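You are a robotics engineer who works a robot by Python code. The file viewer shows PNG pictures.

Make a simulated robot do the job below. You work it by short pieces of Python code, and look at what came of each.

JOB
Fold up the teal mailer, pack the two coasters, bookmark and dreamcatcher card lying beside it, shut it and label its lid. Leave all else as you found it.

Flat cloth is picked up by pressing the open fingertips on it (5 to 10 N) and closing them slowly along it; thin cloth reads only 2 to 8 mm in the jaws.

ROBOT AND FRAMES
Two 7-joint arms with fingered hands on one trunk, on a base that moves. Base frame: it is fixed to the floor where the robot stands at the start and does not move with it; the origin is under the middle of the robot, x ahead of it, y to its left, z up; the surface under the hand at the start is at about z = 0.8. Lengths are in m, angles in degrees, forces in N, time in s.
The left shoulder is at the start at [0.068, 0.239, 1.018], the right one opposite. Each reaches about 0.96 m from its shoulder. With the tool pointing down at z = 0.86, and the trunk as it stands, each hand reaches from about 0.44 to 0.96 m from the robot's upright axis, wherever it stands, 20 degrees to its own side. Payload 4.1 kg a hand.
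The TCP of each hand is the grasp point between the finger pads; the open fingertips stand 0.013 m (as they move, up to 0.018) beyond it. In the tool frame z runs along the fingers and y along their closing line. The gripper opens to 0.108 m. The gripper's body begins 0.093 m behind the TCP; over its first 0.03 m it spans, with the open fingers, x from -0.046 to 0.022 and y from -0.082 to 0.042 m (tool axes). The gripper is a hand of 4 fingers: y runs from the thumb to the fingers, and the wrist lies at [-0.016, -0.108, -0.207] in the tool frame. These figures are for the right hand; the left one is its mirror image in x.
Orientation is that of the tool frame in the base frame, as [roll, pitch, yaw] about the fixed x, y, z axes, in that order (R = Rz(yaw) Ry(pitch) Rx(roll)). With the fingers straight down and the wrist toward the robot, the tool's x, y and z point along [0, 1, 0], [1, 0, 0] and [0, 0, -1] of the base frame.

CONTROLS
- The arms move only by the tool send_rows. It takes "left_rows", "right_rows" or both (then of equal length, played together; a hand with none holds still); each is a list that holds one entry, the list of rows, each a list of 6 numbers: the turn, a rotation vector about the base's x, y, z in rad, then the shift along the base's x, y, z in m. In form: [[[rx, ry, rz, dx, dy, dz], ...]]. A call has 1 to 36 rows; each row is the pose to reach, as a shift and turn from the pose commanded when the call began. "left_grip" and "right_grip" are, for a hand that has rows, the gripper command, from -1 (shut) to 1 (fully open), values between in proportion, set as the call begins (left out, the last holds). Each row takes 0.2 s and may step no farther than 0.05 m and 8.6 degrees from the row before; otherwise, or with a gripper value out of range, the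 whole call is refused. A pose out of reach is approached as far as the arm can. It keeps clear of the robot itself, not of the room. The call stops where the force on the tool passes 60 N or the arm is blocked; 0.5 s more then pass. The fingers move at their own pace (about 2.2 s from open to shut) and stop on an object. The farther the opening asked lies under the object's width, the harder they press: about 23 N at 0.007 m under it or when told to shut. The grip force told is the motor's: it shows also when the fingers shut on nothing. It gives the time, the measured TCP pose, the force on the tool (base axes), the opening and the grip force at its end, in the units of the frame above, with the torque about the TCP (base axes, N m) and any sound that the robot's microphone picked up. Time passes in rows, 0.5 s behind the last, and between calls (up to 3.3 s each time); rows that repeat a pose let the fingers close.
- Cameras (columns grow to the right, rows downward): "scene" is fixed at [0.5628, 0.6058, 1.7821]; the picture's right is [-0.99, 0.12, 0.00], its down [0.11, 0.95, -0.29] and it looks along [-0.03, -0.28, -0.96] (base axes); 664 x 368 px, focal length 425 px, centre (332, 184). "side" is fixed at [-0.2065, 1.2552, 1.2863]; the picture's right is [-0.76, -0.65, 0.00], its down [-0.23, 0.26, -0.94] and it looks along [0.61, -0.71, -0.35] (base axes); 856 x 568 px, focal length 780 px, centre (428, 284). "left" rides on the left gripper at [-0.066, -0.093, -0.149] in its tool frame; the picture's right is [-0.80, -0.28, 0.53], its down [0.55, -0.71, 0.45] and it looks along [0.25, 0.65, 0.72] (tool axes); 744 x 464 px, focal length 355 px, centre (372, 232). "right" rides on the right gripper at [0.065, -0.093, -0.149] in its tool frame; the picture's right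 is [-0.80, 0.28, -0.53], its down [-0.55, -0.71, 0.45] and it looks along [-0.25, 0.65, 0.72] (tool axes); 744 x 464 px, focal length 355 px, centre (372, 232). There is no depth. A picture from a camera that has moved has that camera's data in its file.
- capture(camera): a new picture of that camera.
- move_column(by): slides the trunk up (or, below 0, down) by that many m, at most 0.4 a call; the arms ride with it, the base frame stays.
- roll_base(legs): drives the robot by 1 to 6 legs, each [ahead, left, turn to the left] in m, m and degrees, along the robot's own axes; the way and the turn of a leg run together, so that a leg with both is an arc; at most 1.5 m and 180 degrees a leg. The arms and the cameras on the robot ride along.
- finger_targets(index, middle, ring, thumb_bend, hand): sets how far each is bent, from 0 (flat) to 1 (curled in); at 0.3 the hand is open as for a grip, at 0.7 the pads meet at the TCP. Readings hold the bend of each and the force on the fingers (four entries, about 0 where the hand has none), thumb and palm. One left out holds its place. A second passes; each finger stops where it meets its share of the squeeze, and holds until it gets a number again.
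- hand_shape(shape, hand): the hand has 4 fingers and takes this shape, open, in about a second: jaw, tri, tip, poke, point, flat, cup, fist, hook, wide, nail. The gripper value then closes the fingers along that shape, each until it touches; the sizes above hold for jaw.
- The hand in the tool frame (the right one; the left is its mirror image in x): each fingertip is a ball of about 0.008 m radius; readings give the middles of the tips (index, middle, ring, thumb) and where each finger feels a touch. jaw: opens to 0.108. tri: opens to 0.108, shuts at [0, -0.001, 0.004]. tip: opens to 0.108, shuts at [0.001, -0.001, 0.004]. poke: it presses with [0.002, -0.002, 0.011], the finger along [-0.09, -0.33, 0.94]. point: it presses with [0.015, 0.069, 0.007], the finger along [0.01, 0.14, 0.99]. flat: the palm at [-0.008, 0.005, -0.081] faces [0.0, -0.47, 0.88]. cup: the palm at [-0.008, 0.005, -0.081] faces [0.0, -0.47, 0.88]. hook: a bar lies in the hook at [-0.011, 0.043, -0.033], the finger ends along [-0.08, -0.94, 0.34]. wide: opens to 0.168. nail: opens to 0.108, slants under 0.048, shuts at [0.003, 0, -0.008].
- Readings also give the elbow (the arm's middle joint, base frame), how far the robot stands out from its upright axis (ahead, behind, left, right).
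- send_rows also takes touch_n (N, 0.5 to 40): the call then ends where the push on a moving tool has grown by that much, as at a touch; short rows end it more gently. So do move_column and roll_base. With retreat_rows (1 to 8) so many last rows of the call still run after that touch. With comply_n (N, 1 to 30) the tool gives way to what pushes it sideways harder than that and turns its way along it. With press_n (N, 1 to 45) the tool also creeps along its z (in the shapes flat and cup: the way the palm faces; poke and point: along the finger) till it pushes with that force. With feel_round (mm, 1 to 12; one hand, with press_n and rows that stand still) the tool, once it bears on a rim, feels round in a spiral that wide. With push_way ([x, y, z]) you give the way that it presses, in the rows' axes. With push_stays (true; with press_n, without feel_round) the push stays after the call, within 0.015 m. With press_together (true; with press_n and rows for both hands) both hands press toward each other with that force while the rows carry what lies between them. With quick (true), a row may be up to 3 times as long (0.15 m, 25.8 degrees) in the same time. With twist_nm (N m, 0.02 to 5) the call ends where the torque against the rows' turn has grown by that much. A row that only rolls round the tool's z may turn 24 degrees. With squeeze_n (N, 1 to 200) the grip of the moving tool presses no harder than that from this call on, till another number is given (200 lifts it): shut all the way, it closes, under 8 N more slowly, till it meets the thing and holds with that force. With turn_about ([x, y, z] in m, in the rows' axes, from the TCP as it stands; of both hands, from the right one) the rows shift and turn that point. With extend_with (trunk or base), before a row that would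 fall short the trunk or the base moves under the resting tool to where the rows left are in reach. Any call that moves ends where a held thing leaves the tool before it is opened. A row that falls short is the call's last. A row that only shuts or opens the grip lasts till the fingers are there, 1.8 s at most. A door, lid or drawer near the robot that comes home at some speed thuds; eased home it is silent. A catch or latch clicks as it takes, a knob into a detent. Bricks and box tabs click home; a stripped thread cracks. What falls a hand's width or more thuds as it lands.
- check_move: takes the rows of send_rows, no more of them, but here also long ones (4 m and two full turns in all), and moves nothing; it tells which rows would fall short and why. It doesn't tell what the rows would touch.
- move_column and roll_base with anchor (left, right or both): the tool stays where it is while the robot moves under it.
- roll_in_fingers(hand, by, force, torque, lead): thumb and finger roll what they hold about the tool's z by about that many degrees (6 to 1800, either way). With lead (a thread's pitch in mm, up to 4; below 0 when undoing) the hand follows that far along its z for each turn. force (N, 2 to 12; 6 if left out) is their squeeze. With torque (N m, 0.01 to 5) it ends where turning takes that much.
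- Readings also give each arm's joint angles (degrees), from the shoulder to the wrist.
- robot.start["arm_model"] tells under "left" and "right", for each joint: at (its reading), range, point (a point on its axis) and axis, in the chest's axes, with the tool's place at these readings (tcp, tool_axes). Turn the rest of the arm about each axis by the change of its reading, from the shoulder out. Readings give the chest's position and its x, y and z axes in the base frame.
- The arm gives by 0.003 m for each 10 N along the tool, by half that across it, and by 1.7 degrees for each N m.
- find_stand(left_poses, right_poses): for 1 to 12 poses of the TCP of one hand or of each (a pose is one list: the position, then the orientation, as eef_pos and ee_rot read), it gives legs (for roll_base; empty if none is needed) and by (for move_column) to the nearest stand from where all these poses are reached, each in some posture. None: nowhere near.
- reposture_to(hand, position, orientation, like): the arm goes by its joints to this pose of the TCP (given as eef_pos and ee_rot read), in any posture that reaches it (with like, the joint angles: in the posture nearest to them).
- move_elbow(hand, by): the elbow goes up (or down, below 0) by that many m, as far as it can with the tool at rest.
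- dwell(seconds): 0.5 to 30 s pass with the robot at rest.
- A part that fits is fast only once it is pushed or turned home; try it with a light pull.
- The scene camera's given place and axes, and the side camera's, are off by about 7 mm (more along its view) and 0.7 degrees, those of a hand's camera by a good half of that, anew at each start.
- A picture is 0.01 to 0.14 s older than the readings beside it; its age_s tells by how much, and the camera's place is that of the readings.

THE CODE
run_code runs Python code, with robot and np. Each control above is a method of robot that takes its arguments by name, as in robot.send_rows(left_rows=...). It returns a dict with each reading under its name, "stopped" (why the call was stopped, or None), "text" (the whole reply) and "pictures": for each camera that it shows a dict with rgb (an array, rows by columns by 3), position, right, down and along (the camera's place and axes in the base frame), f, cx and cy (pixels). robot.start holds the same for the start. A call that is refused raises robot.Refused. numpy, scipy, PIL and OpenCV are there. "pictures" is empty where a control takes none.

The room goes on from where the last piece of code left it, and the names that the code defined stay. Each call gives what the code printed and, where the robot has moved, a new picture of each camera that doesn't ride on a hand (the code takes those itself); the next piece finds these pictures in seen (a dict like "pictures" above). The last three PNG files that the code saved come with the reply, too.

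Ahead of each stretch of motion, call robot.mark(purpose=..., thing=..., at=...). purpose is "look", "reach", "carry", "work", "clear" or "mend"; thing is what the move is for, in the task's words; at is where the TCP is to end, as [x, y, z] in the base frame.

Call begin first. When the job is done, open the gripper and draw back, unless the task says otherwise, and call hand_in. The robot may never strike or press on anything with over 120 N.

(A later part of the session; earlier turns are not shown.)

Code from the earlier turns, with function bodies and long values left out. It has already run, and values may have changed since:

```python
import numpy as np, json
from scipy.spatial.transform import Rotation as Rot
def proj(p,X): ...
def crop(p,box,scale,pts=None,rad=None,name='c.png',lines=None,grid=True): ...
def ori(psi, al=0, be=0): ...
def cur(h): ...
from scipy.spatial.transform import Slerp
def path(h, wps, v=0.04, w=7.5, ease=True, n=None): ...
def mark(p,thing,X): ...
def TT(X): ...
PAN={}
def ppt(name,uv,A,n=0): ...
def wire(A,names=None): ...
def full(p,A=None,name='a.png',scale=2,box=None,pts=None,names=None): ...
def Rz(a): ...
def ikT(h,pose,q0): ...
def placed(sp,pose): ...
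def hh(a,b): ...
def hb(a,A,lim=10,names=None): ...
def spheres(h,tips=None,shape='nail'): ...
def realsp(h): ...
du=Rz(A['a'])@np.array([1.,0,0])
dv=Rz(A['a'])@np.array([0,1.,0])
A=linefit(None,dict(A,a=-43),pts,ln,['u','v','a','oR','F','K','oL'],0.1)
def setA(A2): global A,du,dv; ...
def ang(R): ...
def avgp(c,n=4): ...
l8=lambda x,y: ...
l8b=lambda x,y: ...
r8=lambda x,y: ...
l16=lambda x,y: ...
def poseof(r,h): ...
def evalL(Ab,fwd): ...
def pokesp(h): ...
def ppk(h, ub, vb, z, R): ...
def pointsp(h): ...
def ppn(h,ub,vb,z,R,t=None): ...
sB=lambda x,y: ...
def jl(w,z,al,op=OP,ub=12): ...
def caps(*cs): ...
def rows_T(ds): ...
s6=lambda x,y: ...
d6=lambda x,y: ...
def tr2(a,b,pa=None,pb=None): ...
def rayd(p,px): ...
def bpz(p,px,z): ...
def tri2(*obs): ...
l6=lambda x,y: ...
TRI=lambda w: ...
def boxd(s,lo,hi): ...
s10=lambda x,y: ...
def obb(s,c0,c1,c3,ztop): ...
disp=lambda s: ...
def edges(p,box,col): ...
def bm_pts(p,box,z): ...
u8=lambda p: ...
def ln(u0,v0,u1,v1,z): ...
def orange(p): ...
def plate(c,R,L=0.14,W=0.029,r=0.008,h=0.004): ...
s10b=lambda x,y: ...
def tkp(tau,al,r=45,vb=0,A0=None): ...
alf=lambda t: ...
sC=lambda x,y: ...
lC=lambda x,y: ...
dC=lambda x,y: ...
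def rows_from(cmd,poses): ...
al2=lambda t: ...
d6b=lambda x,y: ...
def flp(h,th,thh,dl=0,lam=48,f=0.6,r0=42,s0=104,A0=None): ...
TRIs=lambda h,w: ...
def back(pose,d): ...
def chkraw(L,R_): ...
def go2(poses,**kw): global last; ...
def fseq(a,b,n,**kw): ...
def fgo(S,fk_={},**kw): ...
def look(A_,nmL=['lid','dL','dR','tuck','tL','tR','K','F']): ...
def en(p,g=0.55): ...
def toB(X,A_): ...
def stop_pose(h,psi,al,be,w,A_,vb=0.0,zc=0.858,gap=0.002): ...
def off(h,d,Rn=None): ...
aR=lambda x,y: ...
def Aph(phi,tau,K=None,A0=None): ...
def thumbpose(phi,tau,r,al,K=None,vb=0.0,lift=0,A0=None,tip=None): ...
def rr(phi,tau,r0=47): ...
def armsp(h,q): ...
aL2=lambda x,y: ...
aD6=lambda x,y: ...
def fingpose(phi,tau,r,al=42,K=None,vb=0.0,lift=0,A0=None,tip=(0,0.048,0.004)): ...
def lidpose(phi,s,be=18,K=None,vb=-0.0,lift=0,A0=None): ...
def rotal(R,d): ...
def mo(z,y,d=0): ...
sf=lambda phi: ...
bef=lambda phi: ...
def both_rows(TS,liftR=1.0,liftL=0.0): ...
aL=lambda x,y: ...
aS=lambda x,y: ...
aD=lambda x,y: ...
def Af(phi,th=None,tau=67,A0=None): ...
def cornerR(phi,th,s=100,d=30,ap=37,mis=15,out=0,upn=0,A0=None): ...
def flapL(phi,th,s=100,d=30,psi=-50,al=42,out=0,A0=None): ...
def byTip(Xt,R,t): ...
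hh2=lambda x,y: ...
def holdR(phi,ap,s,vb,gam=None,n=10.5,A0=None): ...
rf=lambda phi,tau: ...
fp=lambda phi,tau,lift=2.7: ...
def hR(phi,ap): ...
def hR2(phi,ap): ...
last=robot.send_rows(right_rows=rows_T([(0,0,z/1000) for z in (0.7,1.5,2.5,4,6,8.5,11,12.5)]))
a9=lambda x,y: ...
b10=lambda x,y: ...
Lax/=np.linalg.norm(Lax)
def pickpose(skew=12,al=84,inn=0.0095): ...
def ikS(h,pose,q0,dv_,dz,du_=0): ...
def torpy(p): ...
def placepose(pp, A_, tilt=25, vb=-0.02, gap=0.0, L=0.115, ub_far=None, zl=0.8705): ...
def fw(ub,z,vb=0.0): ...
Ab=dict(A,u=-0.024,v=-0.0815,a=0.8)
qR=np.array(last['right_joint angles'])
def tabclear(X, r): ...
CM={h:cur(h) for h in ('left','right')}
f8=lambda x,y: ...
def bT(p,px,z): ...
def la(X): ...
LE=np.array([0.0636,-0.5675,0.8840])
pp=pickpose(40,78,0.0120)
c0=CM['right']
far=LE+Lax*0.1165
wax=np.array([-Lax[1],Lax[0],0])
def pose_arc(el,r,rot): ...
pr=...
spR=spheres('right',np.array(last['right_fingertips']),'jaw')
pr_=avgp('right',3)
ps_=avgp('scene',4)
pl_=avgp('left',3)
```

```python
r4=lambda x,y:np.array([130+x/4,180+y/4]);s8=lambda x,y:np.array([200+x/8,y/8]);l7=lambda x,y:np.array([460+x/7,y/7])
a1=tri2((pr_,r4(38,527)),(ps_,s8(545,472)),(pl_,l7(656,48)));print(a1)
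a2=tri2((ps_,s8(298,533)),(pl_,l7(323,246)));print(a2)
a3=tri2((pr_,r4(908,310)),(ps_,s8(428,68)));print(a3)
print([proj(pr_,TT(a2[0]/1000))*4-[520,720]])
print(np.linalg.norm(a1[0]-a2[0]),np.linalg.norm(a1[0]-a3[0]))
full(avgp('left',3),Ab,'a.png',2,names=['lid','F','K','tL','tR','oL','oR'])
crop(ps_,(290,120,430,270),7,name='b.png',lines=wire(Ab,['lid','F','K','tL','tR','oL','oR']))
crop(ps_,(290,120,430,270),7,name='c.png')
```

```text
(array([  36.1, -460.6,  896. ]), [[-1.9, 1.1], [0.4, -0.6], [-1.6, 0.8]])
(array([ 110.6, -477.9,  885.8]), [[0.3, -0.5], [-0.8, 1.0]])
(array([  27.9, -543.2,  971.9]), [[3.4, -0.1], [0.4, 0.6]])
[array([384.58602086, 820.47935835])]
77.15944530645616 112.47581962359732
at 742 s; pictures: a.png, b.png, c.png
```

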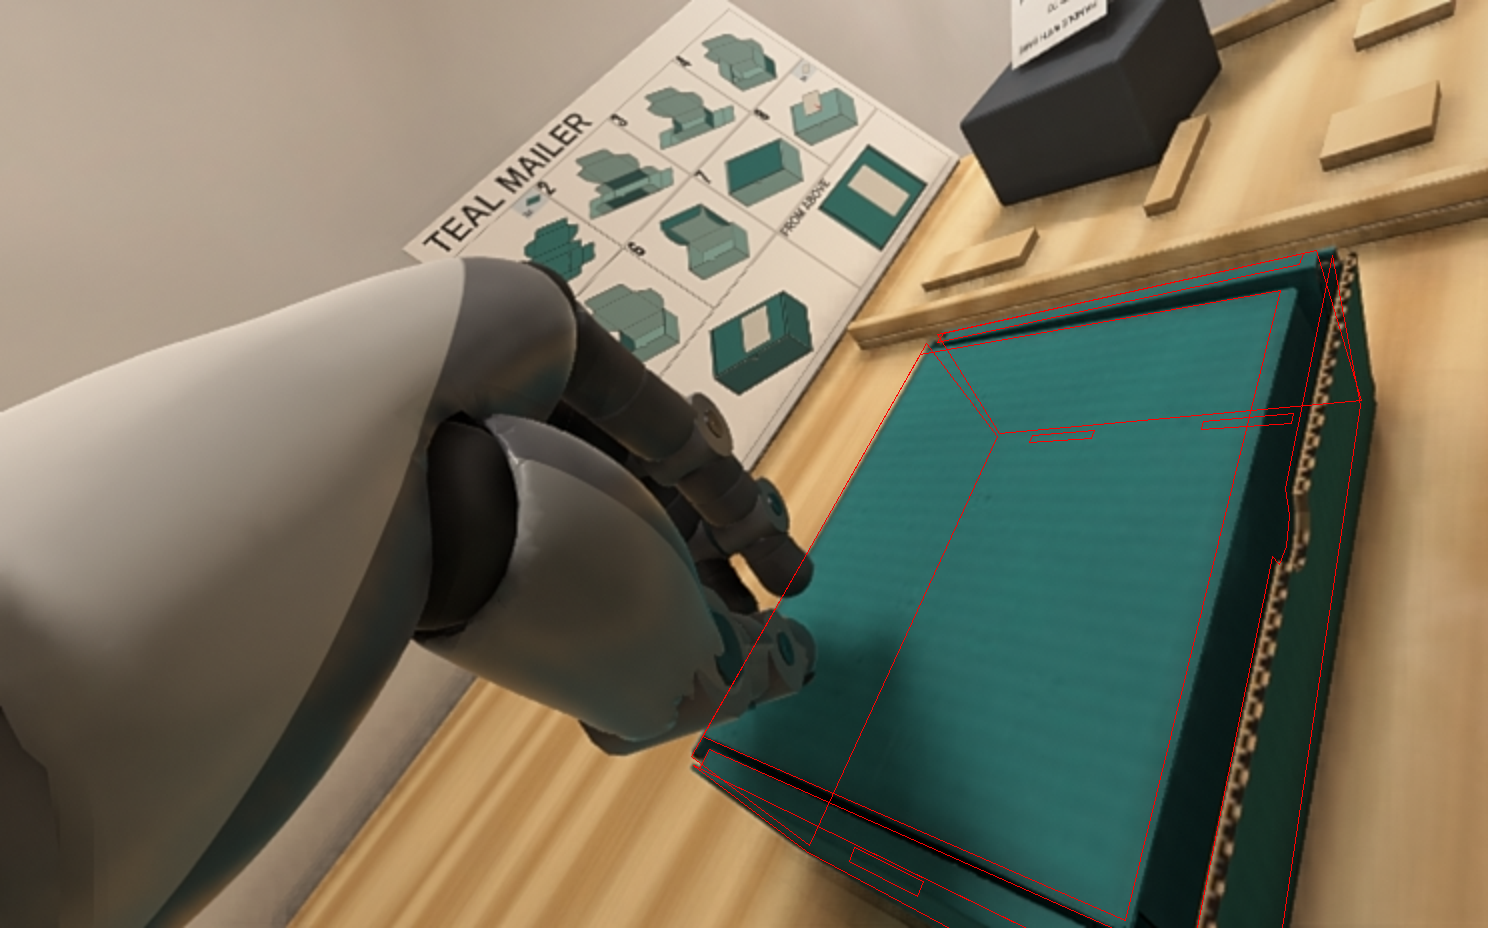

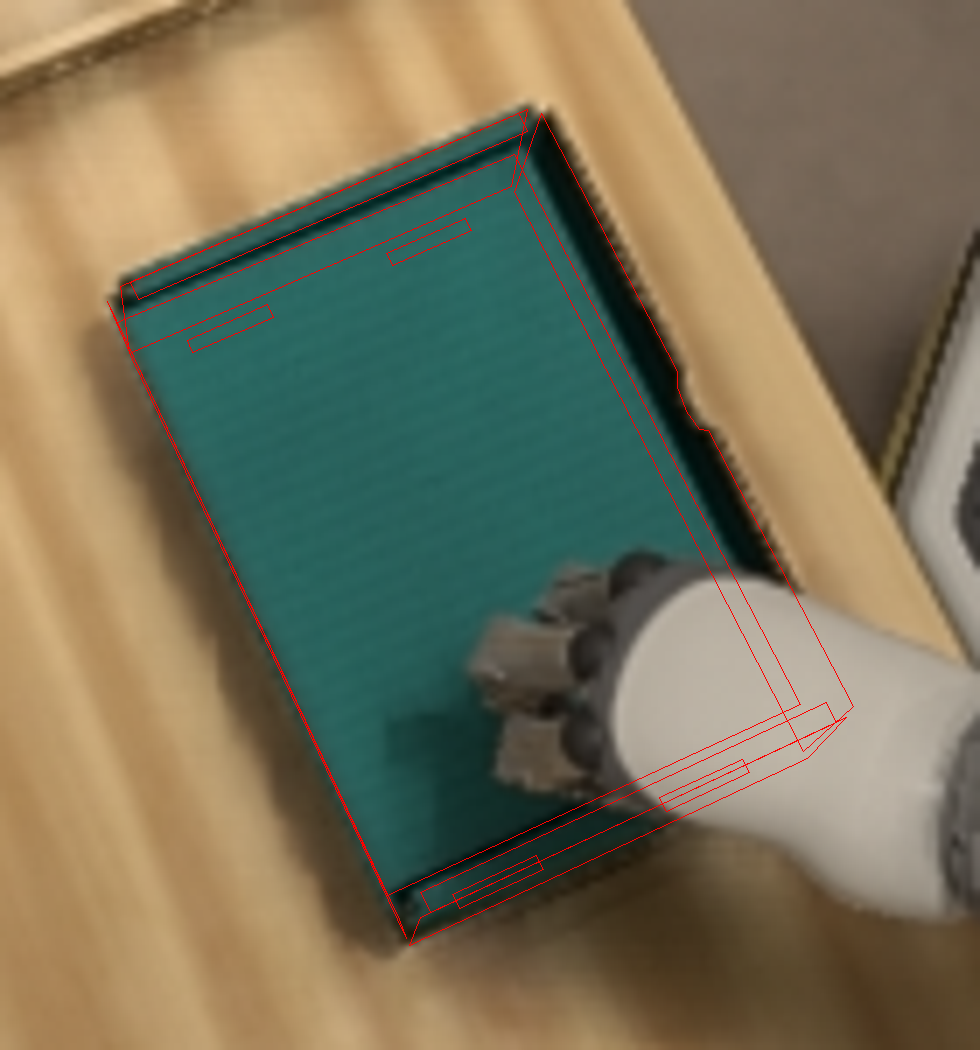

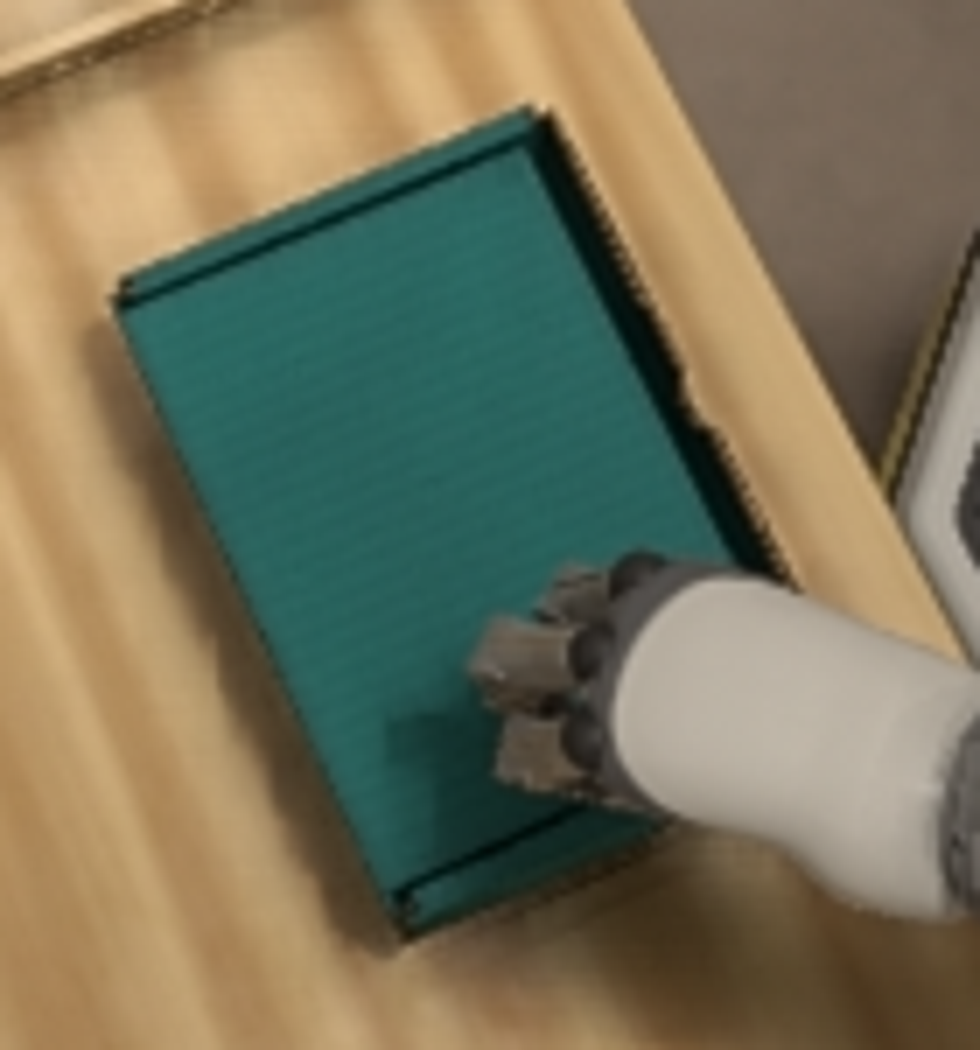

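```python
setA(dict(Ab,u=-0.0255,a=0.8));Ab=dict(A)
h0=cur('right')
def toH(X): return h0[1].T@(np.array(X)/1000-h0[0])
Lf1,Lf2,Ln1=toH(a1[0]),toH(a2[0]),toH(a3[0]);Lfm=(Lf1+Lf2)/2
pinH=np.array([0.002,-0.0015,0.004])
def labR(el,A_):
    # hand orientation so that the far edge is level, square to the box, and the chord falls by el
    w_=Lf2-Lf1;w_/=np.linalg.norm(w_);d_=Lf1-Ln1;d_-=w_*(d_@w_);d_/=np.linalg.norm(d_)
    Mh=np.c_[d_,w_,np.cross(d_,w_)]
    Ra=Rz(A_['a']);dW=Ra@np.array([np.cos(np.radians(el)),0,-np.sin(np.radians(el))]);wW=Ra@np.array([0,-1.,0])
    return np.c_[dW,wW,np.cross(dW,wW)]@Mh.T
for k in ('lid',): print(np.round(np.array([toB(x,A) for x in ppt(k,PAN[k][2],A,1.5)])*1000,1), np.round(np.array([toB(x,A) for x in ppt(k,PAN[k][2],A,-1.5)])*1000,1)[:,2])
FE=np.array([A['u'],A['v'],0.8705])+du*0.0645+dv*(-0.02)
spRo=spheres('right',np.array(last['right_fingertips'])+[[0,0.006,0],[0,0,0],[0,0,0],[0,-0.006,0]],'jaw')
spL=spheres('left',np.array(last['left_fingertips']),'jaw')
qR=np.array(last['right_joint angles'])
for el in (40,46,52,58):
    R_=labR(el,A);p_=(FE-R_@Lfm,R_)
    print(el,ang(R_),(p_[0]*1000).round(),hb(placed(spRo,p_),A,60,['lid','F','oR','oL']),hh(placed(spR,p_),realsp('left')),np.round(ikT('right',p_,qR)[0]))
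    for ht in (0.03,0.04):
        X=FE-du*np.sqrt(0.1015**2-ht**2)+[0,0,ht]+dv*(toB(p_[0]+R_@pinH,A)[1]+0.02);p2=(X-R_@pinH,R_)
        print('    ',ht,(p2[0]*1000).round(),hb(placed(spRo,p2),A,60,['lid','F','oR','oL']))
```

```text
Traceback (most recent call last):
  File "code447", line 12, in <module>
    for k in ('lid',): print(np.round(np.array([toB(x,A) for x in ppt(k,PAN[k][2],A,1.5)])*1000,1), np.round(np.array([toB(x,A) for x in ppt(k,PAN[k][2],A,-1.5)])*1000,1)[:,2])
                                                                                                    ~~~~~~~~~~~~~~~~~~~~~~~~~~~~~~~~~~~~~~~~~~~~~~~~~~~~~~~~~~~~~~~~~~~~~~^^^^^
IndexError: index 2 is out of bounds for axis 1 with size 1
at 742 s; pictures: none, as the robot has not moved
```

```python
tb=lambda X:np.ravel(toB(X,A))
print(np.round(np.array([tb(x) for x in ppt('lid',PAN['lid'][2],A,0)])*1000,1))
FE=np.array([A['u'],A['v'],0.8705])+du*0.0645+dv*(-0.02)
spRo=spheres('right',np.array(last['right_fingertips'])+[[0,0.006,0],[0,0,0],[0,0,0],[0,-0.006,0]],'jaw')
spL=spheres('left',np.array(last['left_fingertips']),'jaw')
qR=np.array(last['right_joint angles'])
for el in (40,46,52,58):
    R_=labR(el,A);p_=(FE-R_@Lfm,R_)
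    print(el,ang(R_),(p_[0]*1000).round(),hb(placed(spRo,p_),A,60,['lid','F','oR','oL']),hh(placed(spR,p_),realsp('left')),np.round(ikT('right',p_,qR)[0]))
    for ht in (0.03,0.04):
        X=FE-du*np.sqrt(0.1015**2-ht**2)+[0,0,ht]+dv*(((p_[0]+R_@pinH)-FE)@dv);p2=(X-R_@pinH,R_)
        print('    ',ht,(p2[0]*1000).round(),hb(placed(spRo,p2),A,60,['lid','F','oR','oL']))
```

```text
[[  80.  -102.5  869.2]
 [ -64.5 -102.5  865.5]
 [ -64.5  102.5  865.5]
 [  80.   102.5  869.2]]
40 (5, 70, -13) [ -41. -102.  941.] {'lid': (41, 't2'), 'F': (31, 'cam'), 'oL': (35, 'cam'), 'table': (47, 'cam')} (54, 'i1', 'i2') [ 15.   4. -45. 105. -94. -77.  57.]
     0.03 [ -61. -103.  903.] {'lid': (4, 't2'), 'F': (6, 't1'), 'oL': (55, 'cam'), 'table': (10, 'cam')}
     0.04 [ -58. -103.  913.] {'lid': (14, 't2'), 'F': (16, 't1'), 'oL': (51, 'cam'), 'table': (20, 'cam')}
46 (4, 64, -16) [ -33. -102.  949.] {'lid': (51, 't2'), 'F': (35, 'cam'), 'oL': (38, 'cam')} (44, 'i1', 'i1') [ 17.   2. -45. 107. -88. -77.  48.]
     0.03 [ -61. -103.  904.] {'lid': (7, 't2'), 'F': (11, 't2'), 'table': (23, 'cam')}
     0.04 [ -57. -103.  914.] {'lid': (17, 't2'), 'F': (21, 't1'), 'oL': (57, 'cam'), 'table': (33, 'cam')}
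52 (3, 58, -20) [ -25. -102.  956.] {'lid': (58, 'cam'), 'F': (44, 'cam'), 'oL': (45, 'cam')} (31, 'palm', 'palm') [ 19.  -0. -43. 109. -81. -79.  40.]
     0.03 [ -61. -103.  904.] {'lid': (9, 't2'), 'F': (13, 't2'), 'table': (42, 'cam')}
     0.04 [ -57. -103.  914.] {'lid': (19, 't2'), 'F': (24, 't2'), 'table': (47, 'cam')}
58 (3, 52, -23) [ -15. -102.  962.] {'F': (55, 'cam'), 'oL': (56, 'cam')} (19, 'palm', 'palm') [ 22.  -2. -42. 110. -75. -82.  32.]
     0.03 [ -60. -103.  904.] {'lid': (12, 't2'), 'F': (16, 't2'), 'table': (55, 'cam')}
     0.04 [ -57. -103.  914.] {'lid': (22, 't2'), 'F': (26, 't2')}
at 742 s; pictures: none, as the robot has not moved
```

```python
Rp=labR(48,A)
pTouch=(FE-Rp@Lfm,Rp)
def laid(ht,R_=None,r=0.1015):
    R_=Rp if R_ is None else R_
    X=FE-du*np.sqrt(r**2-ht**2)+[0,0,ht]+dv*(((pTouch[0]+Rp@pinH)-FE)@dv);return (X-R_@pinH,R_)
pLow=laid(0.034)
tL_=np.array(last['left_fingertips']);print(tL_)
qL=np.array(last['left_joint angles'])
for psi in (-45,-60,-75,-90):
  for al in (0,12,25):
    R_=ori(psi,al);X=FE-du*0.018+[0,0,0.008];p_=(X-R_@np.array([0,0,0.004]),R_)
    sol=ikT('left',p_,qL);s=armsp('left',sol[0])
    print(psi,al,hh(placed(spL,p_),placed(spR,pLow)),hh(placed(spL,p_),placed(spR,pTouch)),np.round(sol[0]),round(sol[1],4),'elbow',(s[3]*1000).round())
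c_=CM['right']
hov=(pTouch[0]+[0,0,0.014],Rp)
wps=[(c_[0]+[-0.005,0.005,0.028],c_[1]),(np.array([-0.04,-0.36,1.005]),Slerp([0,1],Rot.from_matrix([c_[1],Rp]))(0.45).as_matrix()),(np.array([-0.05,-0.17,0.99]),Slerp([0,1],Rot.from_matrix([c_[1],Rp]))(0.88).as_matrix()),hov]
pr=path('right',wps,0.03,6)
print(len(pr));print(robot.check_move(right_rows=rows_from(CM['right'],pr))['text'])
q=qR.copy()
for p_ in pr:
    q=ikT('right',p_,q)[0];s=armsp('right',q)
    print((p_[0]*1000).round(),np.round(q),'lab z',round(min((p_[0]+p_[1]@Lf1)[2],(p_[0]+p_[1]@Lf2)[2]),3),hh(placed(spR,p_),realsp('left'))[0],hb(placed(spR,p_),A,40,['lid','F','oR','oL']),round(tabclear(s[0],s[1]).min()*1000),(s[3]*1000).round())
```

```text
[[-0.0089  0.0103  0.004 ]
 [ 0.0094  0.0088  0.0056]
 [ 0.0272 -0.0073 -0.06  ]
 [-0.001  -0.0097  0.0027]]
-45 0 (38, 'cam', 'r1') (-12, 'cam', 'palm') [ 74.  30. -70. 107.  52. -66.  49.] 0.0 elbow [-140.  314. 1051.]
-45 12 (12, 'cam', 'palm') (-18, 'cam', 'palm') [ 61.  29. -62. 112.  36. -65.  47.] 0.0 elbow [-169.  332.  973.]
-45 25 (-4, 'cam', 'palm') (-24, 'cam', 'palm') [ 48.  25. -54. 115.  20. -60.  41.] 0.0 elbow [-218.  332.  889.]
-60 0 (41, 'cam', 'm1') (-5, 'cam', 'palm') [ 72.  30. -65. 104.  62. -63.  28.] 0.0 elbow [-142.  318. 1043.]
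-60 12 (23, 'cam', 'palm') (-7, 'cam', 'palm') [ 61.  30. -57. 109.  50. -59.  26.] 0.0 elbow [-171.  340.  973.]
-60 25 (15, 'cam', 'palm') (0, 'cam', 'palm') [ 49.  28. -50. 113.  41. -51.  21.] 0.0 elbow [-214.  349.  903.]
-75 0 (54, 't2', 'i3') (6, 'cam', 'palm') [ 73.  30. -62.  99.  75. -61.   6.] 0.0 elbow [-141.  314. 1045.]
-75 12 (45, 'cam', 'palm') (16, 'cam', 'palm') [ 62.  31. -55. 104.  69. -56.   3.] 0.0 elbow [-166.  341.  987.]
-75 25 (48, 'cam', 'palm') (18, 'i1', 'i3') [ 53.  30. -48. 107.  67. -47.  -4.] 0.0 elbow [-198.  358.  933.]
-90 0 (51, 'i2', 'i3') (26, 'palm', 'i3') [ 74.  28. -60.  93.  88. -64. -16.] 0.0 elbow [-138.  301. 1049.]
-90 12 (50, 'i2', 'i3') (21, 'i1', 'i3') [ 65.  29. -51.  96.  88. -60. -22.] 0.0 elbow [-157.  325.  997.]
-90 25 (48, 'i2', 'i3') (18, 'i1', 'i3') [ 55.  27. -42.  97.  90. -57. -30.] 0.0 elbow [-185.  336.  942.]
19
every row is in reach
right fingertips at the last pose, as now bent (base frame): [[0.472, 0.346, 0.967], [0.408, 0.359, 0.988], [0.396, 0.346, 0.995], [0.466, 0.344, 0.957]]
[  63. -544.  983.] [ 20.  57.  -3.  57. -18.  67.  73.] lab z 0.904 510 {} 102 [-390. -556.  927.]
[  55. -535.  994.] [ 15.  61.  -4.  66. -12.  58.  71.] lab z 0.916 501 {} 97 [-419. -570.  933.]
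[  41. -519.  998.] [  8.  61.  -1.  78. -10.  47.  68.] lab z 0.919 484 {} 80 [-457. -577.  927.]
[  25. -497. 1000.] [  1.  60.   3.  90. -10.  35.  66.] lab z 0.921 460 {} 66 [-491. -576.  917.]
[   7. -470. 1002.] [ -4.  58.   6. 101. -12.  24.  65.] lab z 0.922 433 {} 68 [-519. -569.  902.]
[ -10. -441. 1004.] [ -7.  55.   7. 110. -18.  14.  66.] lab z 0.923 403 {} 79 [-540. -558.  885.]
[ -25. -410. 1004.] [ -9.  52.   6. 118. -27.   4.  70.] lab z 0.923 373 {} 90 [-552. -546.  870.]
[ -36. -381. 1005.] [-10.  52.   3. 124. -38.  -7.  77.] lab z 0.923 344 {} 98 [-556. -545.  869.]
[ -41. -353. 1005.] [ -8.  56.  -5. 129. -45. -21.  83.] lab z 0.923 317 {} 104 [-545. -558.  886.]
[ -43. -326. 1004.] [ -3.  60. -17. 133. -48. -38.  82.] lab z 0.922 289 {} 108 [-515. -571.  905.]
[ -45. -297. 1003.] [  4.  57. -27. 137. -47. -52.  73.] lab z 0.921 258 {} 110 [-478. -554.  885.]
[ -47. -268. 1001.] [  8.  44. -31. 138. -48. -59.  57.] lab z 0.919 225 {} 119 [-452. -494.  824.]
[ -48. -239.  999.] [  8.  27. -31. 137. -52. -60.  42.] lab z 0.917 192 {} 123 [-444. -400.  765.]
[ -49. -211.  995.] [  9.  16. -33. 134. -60. -61.  36.] lab z 0.914 156 {} 120 [-439. -329.  742.]
[ -50. -183.  992.] [ 11.  11. -37. 129. -69. -66.  36.] lab z 0.91 125 {} 112 [-426. -290.  738.]
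[ -49. -156.  987.] [ 14.   7. -40. 124. -75. -70.  37.] lab z 0.906 99 {} 102 [-412. -263.  739.]
[ -42. -130.  978.] [ 16.   4. -43. 117. -80. -74.  40.] lab z 0.897 68 {} 85 [-399. -240.  743.]
[ -34. -111.  969.] [ 18.   2. -44. 112. -83. -77.  42.] lab z 0.888 46 {} 69 [-388. -224.  747.]
[ -30. -102.  965.] [ 19.   1. -44. 109. -85. -78.  43.] lab z 0.884 36 {} 62 [-383. -216.  750.]
at 742 s; pictures: scene, side
```

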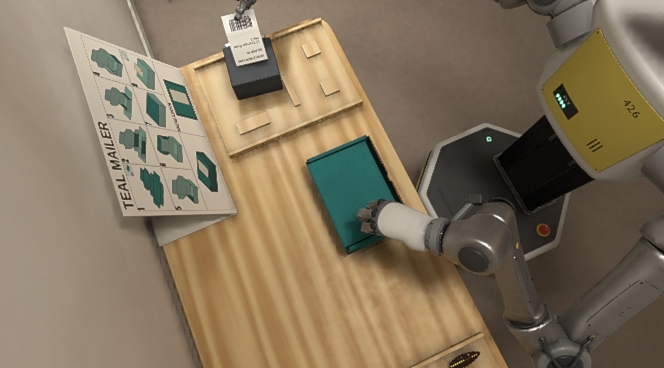

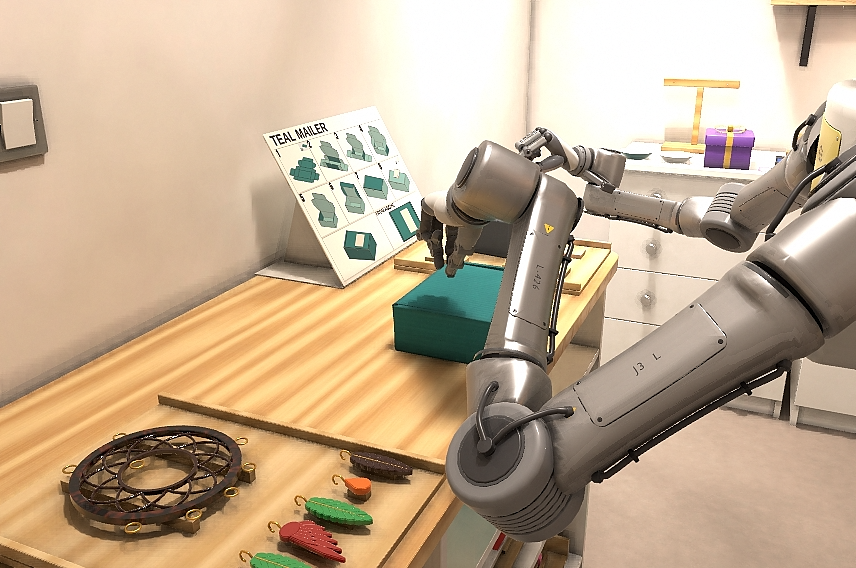

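```python
RA=ori(-78,14)
preL=(np.array([0.028,-0.012,0.928]),RA)
pl=path('left',[preL],0.03,6,n=len(pr))
pl=path('left',[preL],0.03,6,n=12);pl=pl+[pl[-1]]*(len(pr)-len(pl))
def allsp(h,sp,p_,q):
    a=placed(sp,p_);s=armsp(h,q);return (np.vstack([a[0],s[0]]),np.r_[a[1],s[1]],list(a[2])+list(s[2]))
q=qR.copy();q2=qL.copy();out=[]
for a_,b_ in zip(pr,pl):
    q=ikT('right',a_,q)[0];q2=ikT('left',b_,q2)[0];s=armsp('left',q2)
    out.append((hh(allsp('right',spR,a_,q),allsp('left',spL,b_,q2)),round(tabclear(np.array([s[3]]),0.075)[0]*1000)))
print(out[::3],out[-1])
print(robot.check_move(right_rows=rows_from(CM['right'],pr),left_rows=rows_from(CM['left'],pl))['text'].split('\n')[0])
if min(o[0][0] for o in out)>20:
    mark('carry','label',hov[0])
    go2({'right':pr,'left':pl})
    pr_=avgp('right',3);ps_=avgp('scene',4);pl_=avgp('left',3)
    c_=cur('right');LL=[TT(c_[0]+np.array([Ln1,Lf1,Lf2,Ln1+Lf2-Lf1,Ln1])@c_[1].T)]
    tgt=[TT(np.array([FE+dv*0.038,FE-dv*0.038,FE-dv*0.038-du*0.114,FE+dv*0.038-du*0.114,FE+dv*0.038]))]
    crop(pr_,(0,0,744,464),2,name='a.png',lines=LL+tgt);crop(pl_,(0,0,744,464),2,name='b.png',lines=LL+tgt);crop(ps_,(290,120,430,270),7,name='c.png',lines=LL+tgt)
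```

```text
[((509, 'i3', 'i1'), 68), ((453, 'i3', 'i1'), 127), ((364, 'i3', 'i1'), 138), ((281, 'i3', 'i1'), 132), ((196, 'i2', 'i1'), 120), ((117, 'i1', 'i1'), 119), ((62, 'i2', 'i1'), 119)] ((62, 'i2', 'i1'), 119)
every row is in reach
t 746.8 stopped: None
  left T [ 26.9 -11.4 928. ] rot [165.8, 0.2, 29.0] F [-0.1  0.6  0.2] w 0.0039 ff [0.1, 0.1, 0.0, 0.1, 0.0, 0.0] q [54.6, 33.9, -35.3, 108.5, 78.1, -69.5, -9.4]
  right T [ -29.3 -103.2  965.3] rot [111.5, 17.8, 73.5] F [ 0.4 -0.  -0.3] w 0.0 ff [10.8, 0.1, 0.0, 0.0, 11.0, 0.1] q [30.5, 12.1, -55.8, 111.1, -74.4, -96.5, 45.9]
     touch T [[-25.5, -104.1, 962.5], None, None, [-26.6, -103.0, 961.6]]
    right dev [ 1.2 -1.   0.2] torque [-0.02 -0.02  0.  ] gf 11.7 bend [0.7, 1.0, 1.0, 0.7]
    left dev [-1.1  0.6  0. ] torque [ 0.05  0.   -0.02] gf 0.0 bend [0.68, 0.68, 0.95, 0.68]
at 747 s; pictures: scene, side, a.png, b.png, c.png
```

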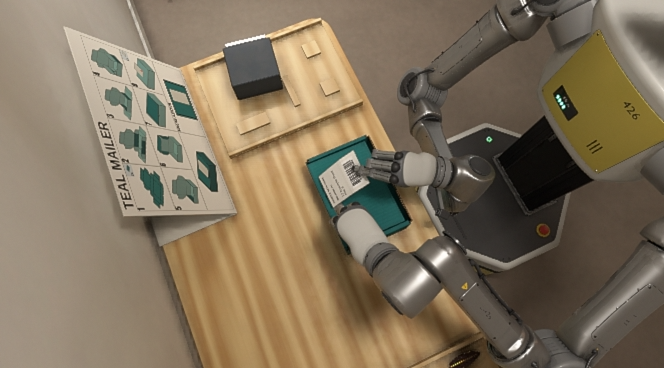

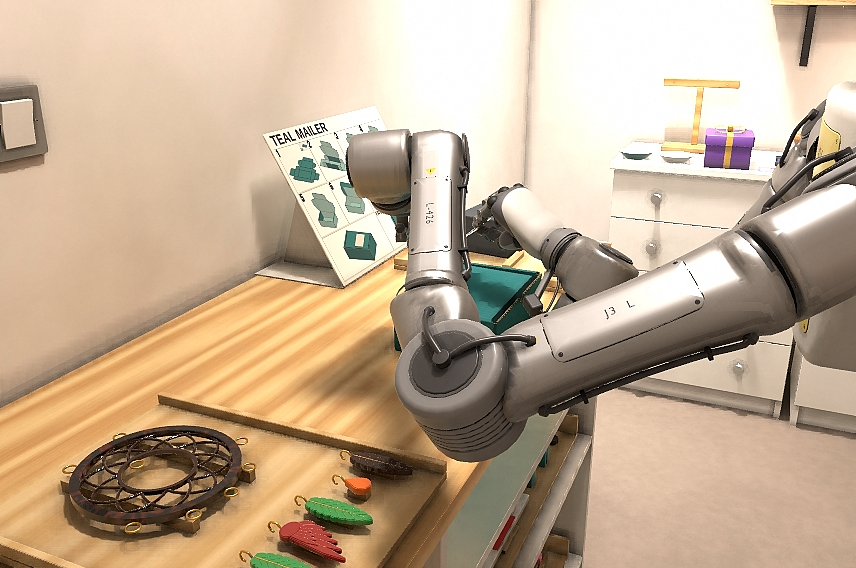

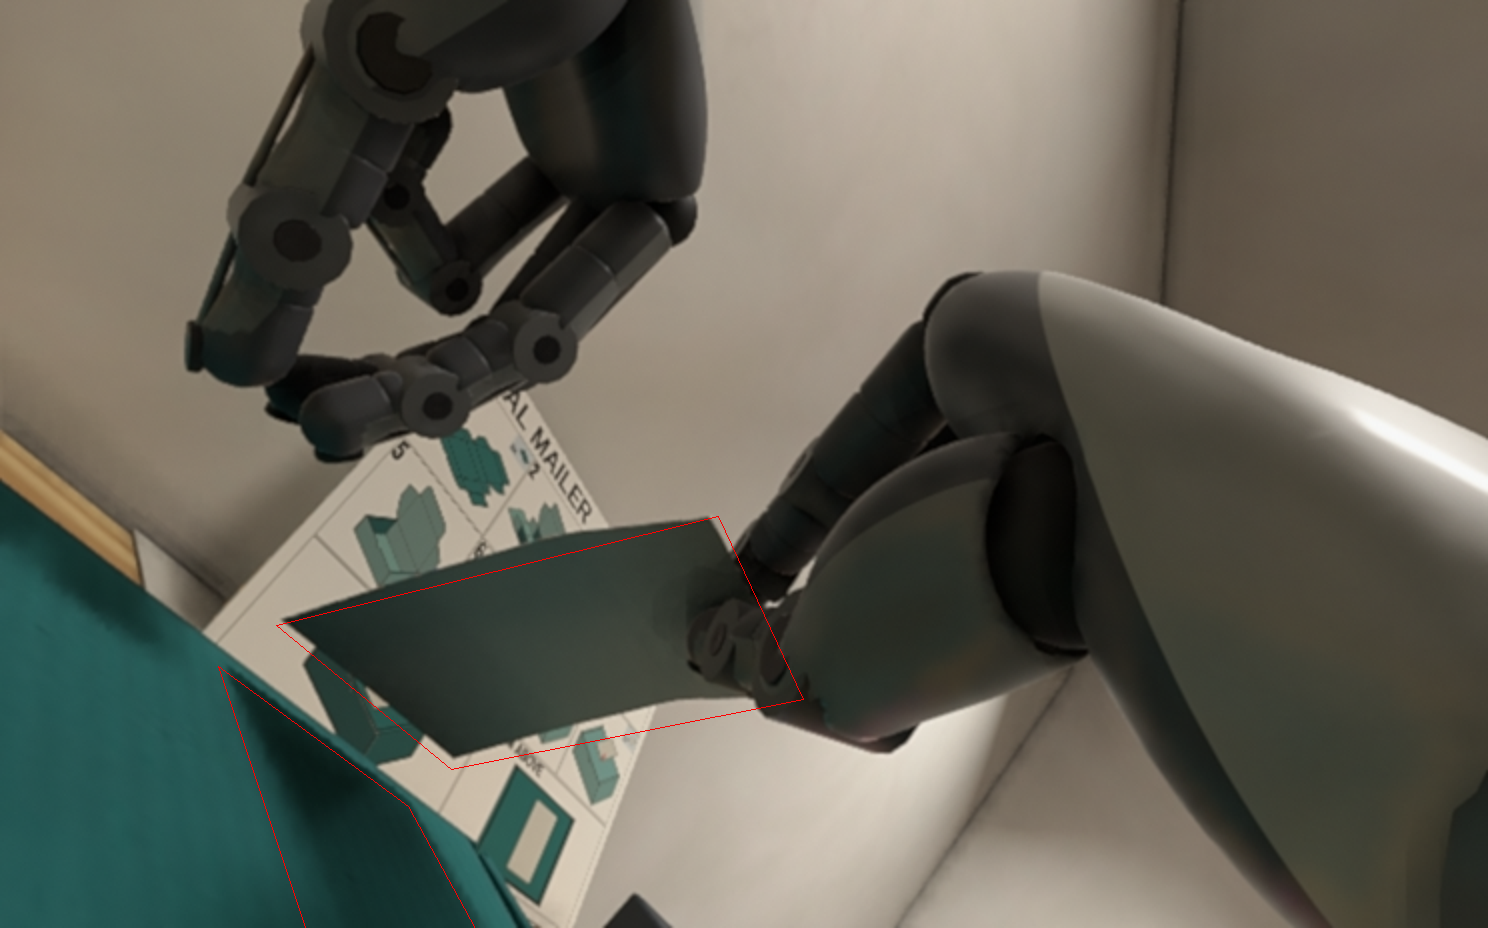

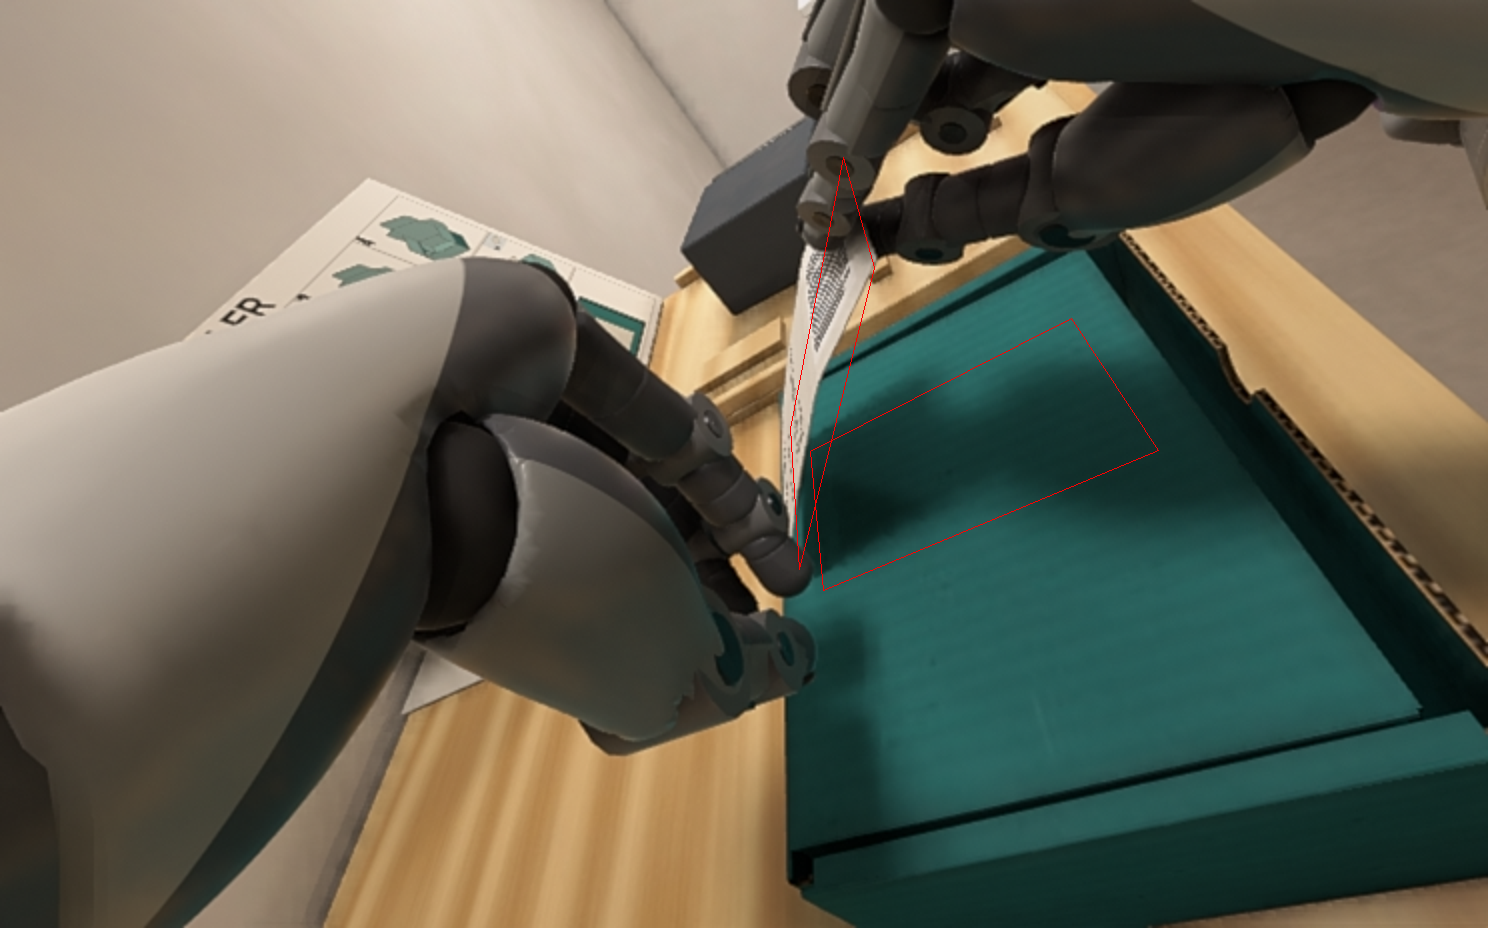

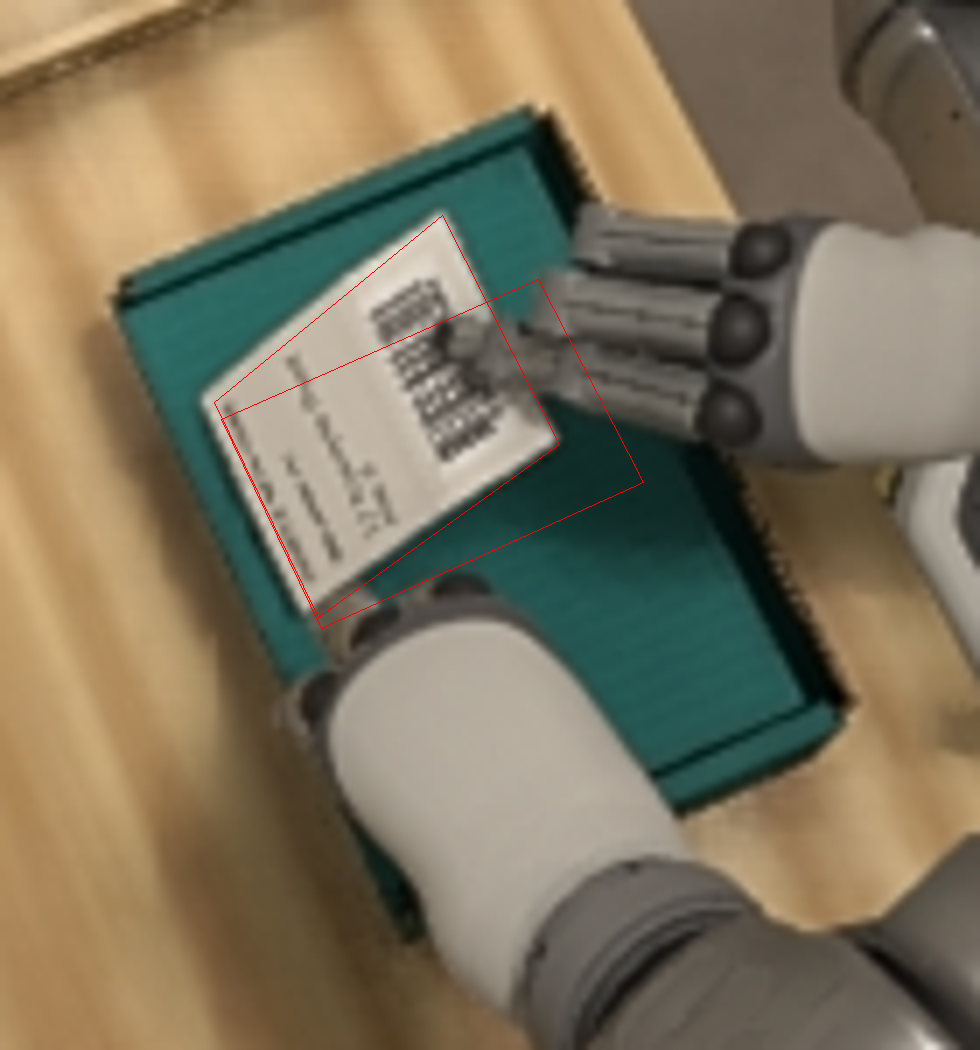

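```python
s7=lambda x,y:np.array([290+x/7,120+y/7])
b1=tri2((pr_,np.array([283,620])/2),(ps_,s7(301,612)));b2=tri2((pr_,np.array([455,757])/2),(ps_,s7(199,397)))
b3=tri2((pr_,np.array([712,517])/2),(ps_,s7(558,442)),(pl_,np.array([876,265])/2))
for b in (b1,b2,b3): print((tb(b[0]/1000)*1000).round(1),b[1])
print('lid corners via scene',[ (tb(bpz(ps_,s7(*p),z))*1000).round(1) for p,z in (((117,313),0.8705),((525,147),0.868),((806,703),0.868))])
print('lid via left',[ (tb(bpz(pl_,np.array(p)/2,z))*1000).round(1) for p,z in (((790,851),0.8705),((1420,708),0.868),((1083,252),0.868))])
print(robot.start['arm_model']['right'][5] if isinstance(robot.start['arm_model']['right'],list) else {k:(v if k!='joints' else [j['range'] for j in v]) for k,v in robot.start['arm_model']['right'].items()})
qR=np.array(last['right_joint angles']);s=armsp('right',qR);print((s[3]*1000).round(),(s[4]*1000).round(),(tabclear(s[0],s[1])*1000).round())
```

```text
[ 70.   13.9 885.5] [[1.1, 0.7], [-0.0, 0.3]]
[ 70.1 -62.5 887.4] [[1.0, 0.6], [-0.1, 0.3]]
[ -9.4  16.5 967.7] [[2.6, 1.0], [-0.0, 0.2], [-0.8, 1.7]]
lid corners via scene [array([  80.2, -105.2,  870.5]), array([ -66.6, -102.5,  868. ]), array([-64. , 103.1, 868. ])]
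lid via left [array([ 82. , 100.7, 870.5]), array([-63.6, 102.8, 868. ]), array([-66.4, -97.3, 868. ])]
{'at': [111.09, 30.47, -70.19, 74.93, -103.21, 88.56, -111.96], 'range': [[-66.0, 170.0], [-23.0, 147.0], [-147.0, 147.0], [2.0, 144.0], [-164.0, 164.0], [-115.0, 115.0], [-172.0, 172.0]], 'point': [[0.0666, -0.168, 0.0001], [0.0868, -0.2329, 0.0283], [0.1909, -0.2463, 0.0749], [0.4365, -0.2464, 0.1869], [0.4964, -0.1602, 0.2205], [0.5185, 0.0722, 0.2311], [0.5518, 0.0724, 0.1873]], 'axis': [[-0.001, -0.956, 0.2933], [0.3628, -0.2737, -0.8908], [0.9067, -0.1169, 0.4052], [-0.4142, -0.066, 0.9078], [0.3125, 0.9264, 0.2099], [-0.7376, 0.3759, -0.5609], [0.6062, 0.0029, -0.7953]], 'slides': [False, False, False, False, False, False, False], 'tcp': [0.6279, 0.0892, 0.0248], 'tool_axes': [[-0.0001, 1.0, 0.0035], [1.0, 0.0001, 0.0056], [0.0056, 0.0035, -1.0]]}
[-308. -278.  787.] [-237.    3.  949.] [ 82.  75.  70.  69.  72.  79.  88. 101. 116.  63.  92. 150. 179.]
at 747 s; pictures: none, as the robot has not moved
```

```python
c_=cur('right');off=CM['right'][0]-c_[0]
pin0=c_[0]+c_[1]@pinH;fm=(b1[0]+b2[0])/2000
FE=np.array([A['u'],A['v'],0.8708])+du*0.0655+dv*(-0.0205)
# tiny turn: level the far edge and square the long side
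Rc=Rot.from_rotvec(du*np.radians(1.2)).as_matrix()
Rp2=Rc@CM['right'][1];vec=Rc@(pin0-fm);print(tb(pin0)*1000,vec@du,vec@dv,vec[2],np.linalg.norm(vec))
lat=vec@dv
def lay(ht,r):
    X=FE-du*np.sqrt(r**2-ht**2)+dv*lat+[0,0,ht];return (X-Rp2@pinH+off,Rp2)
h1=vec[2];r1=np.hypot(vec@du,vec[2])
p_t=lay(h1,r1)
pr=[(p_t[0]+[0,0,0.010]+0.3*(CM['right'][0]-p_t[0])*[1,1,0],Rp2),(p_t[0]+[0,0,0.005],Rp2),(p_t[0]+[0,0,0.001],Rp2)]+[lay(h,r) for h,r in ((h1-0.004,r1),(0.065,0.1038),(0.058,0.1038),(0.051,0.1036),(0.044,0.1033),(0.038,0.103),(0.034,0.1027))]
print(robot.check_move(right_rows=rows_from(CM['right'],pr))['text'].split('\n')[0])
q=qR.copy()
for p_ in pr[::3]:
    q=ikT('right',p_,q)[0];s=armsp('right',q)
    print((p_[0]*1000).round(),hb(placed(spRo,p_),A,40,['lid','F','oR','oL']),round(tabclear(s[0],s[1]).min()*1000))
mark('carry','label',pr[-1][0])
go2({'right':pr})
pr_=avgp('right',3);ps_=avgp('scene',4);pl_=avgp('left',3)
tgt=[TT(np.array([FE+dv*0.038,FE-dv*0.038,FE-dv*0.038-du*0.115,FE+dv*0.038-du*0.115,FE+dv*0.038]))]
crop(en(pr_,0.7),(100,200,500,464),3.5,name='a.png',lines=tgt);crop(en(pl_,0.8),(350,60,744,400),3.5,name='b.png',lines=tgt);crop(ps_,(290,120,430,270),7,name='c.png',lines=tgt)
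```

```text
[-8.61247561e-01 -2.25402206e+01  9.61963966e+02] -0.07092906644929753 0.00015861885688515665 0.07553385384237231 0.10361621834245587
every row is in reach
[ -34. -101.  959.] {} 61
[ -39. -100.  945.] {} 51
[ -54. -100.  925.] {'lid': (29, 't2'), 'F': (34, 't2')} 47
[ -61. -101.  908.] {'lid': (12, 't2'), 'F': (16, 't2'), 'table': (35, 'cam')} 44
t 749.0 stopped: None
  left T [ 26.9 -11.4 928. ] rot [165.8, 0.2, 29.0] F [-0.5 -0.2 -0.6] w 0.0039 ff [0.0, 0.0, 0.0, 0.0, 0.0, 0.0] q [54.6, 33.9, -35.3, 108.5, 78.2, -69.5, -9.5]
  right T [ -61.4 -100.1  908.3] rot [112.2, 17.0, 73.7] F [ 0.4 -0.   0.7] w 0.0 ff [10.9, 0.1, 0.1, 0.0, 11.0, 0.1] q [24.6, 13.4, -61.2, 109.4, -78.8, -98.6, 53.3]
     touch T [[-58.6, -100.7, 905.8], None, None, [-58.8, -100.2, 905.4]]
    right dev [-0.3  0.4  0.4] torque [-0.02 -0.    0.  ] gf 11.9 bend [0.7, 1.0, 1.0, 0.7]
at 749 s; pictures: scene, side, a.png, b.png, c.png
```

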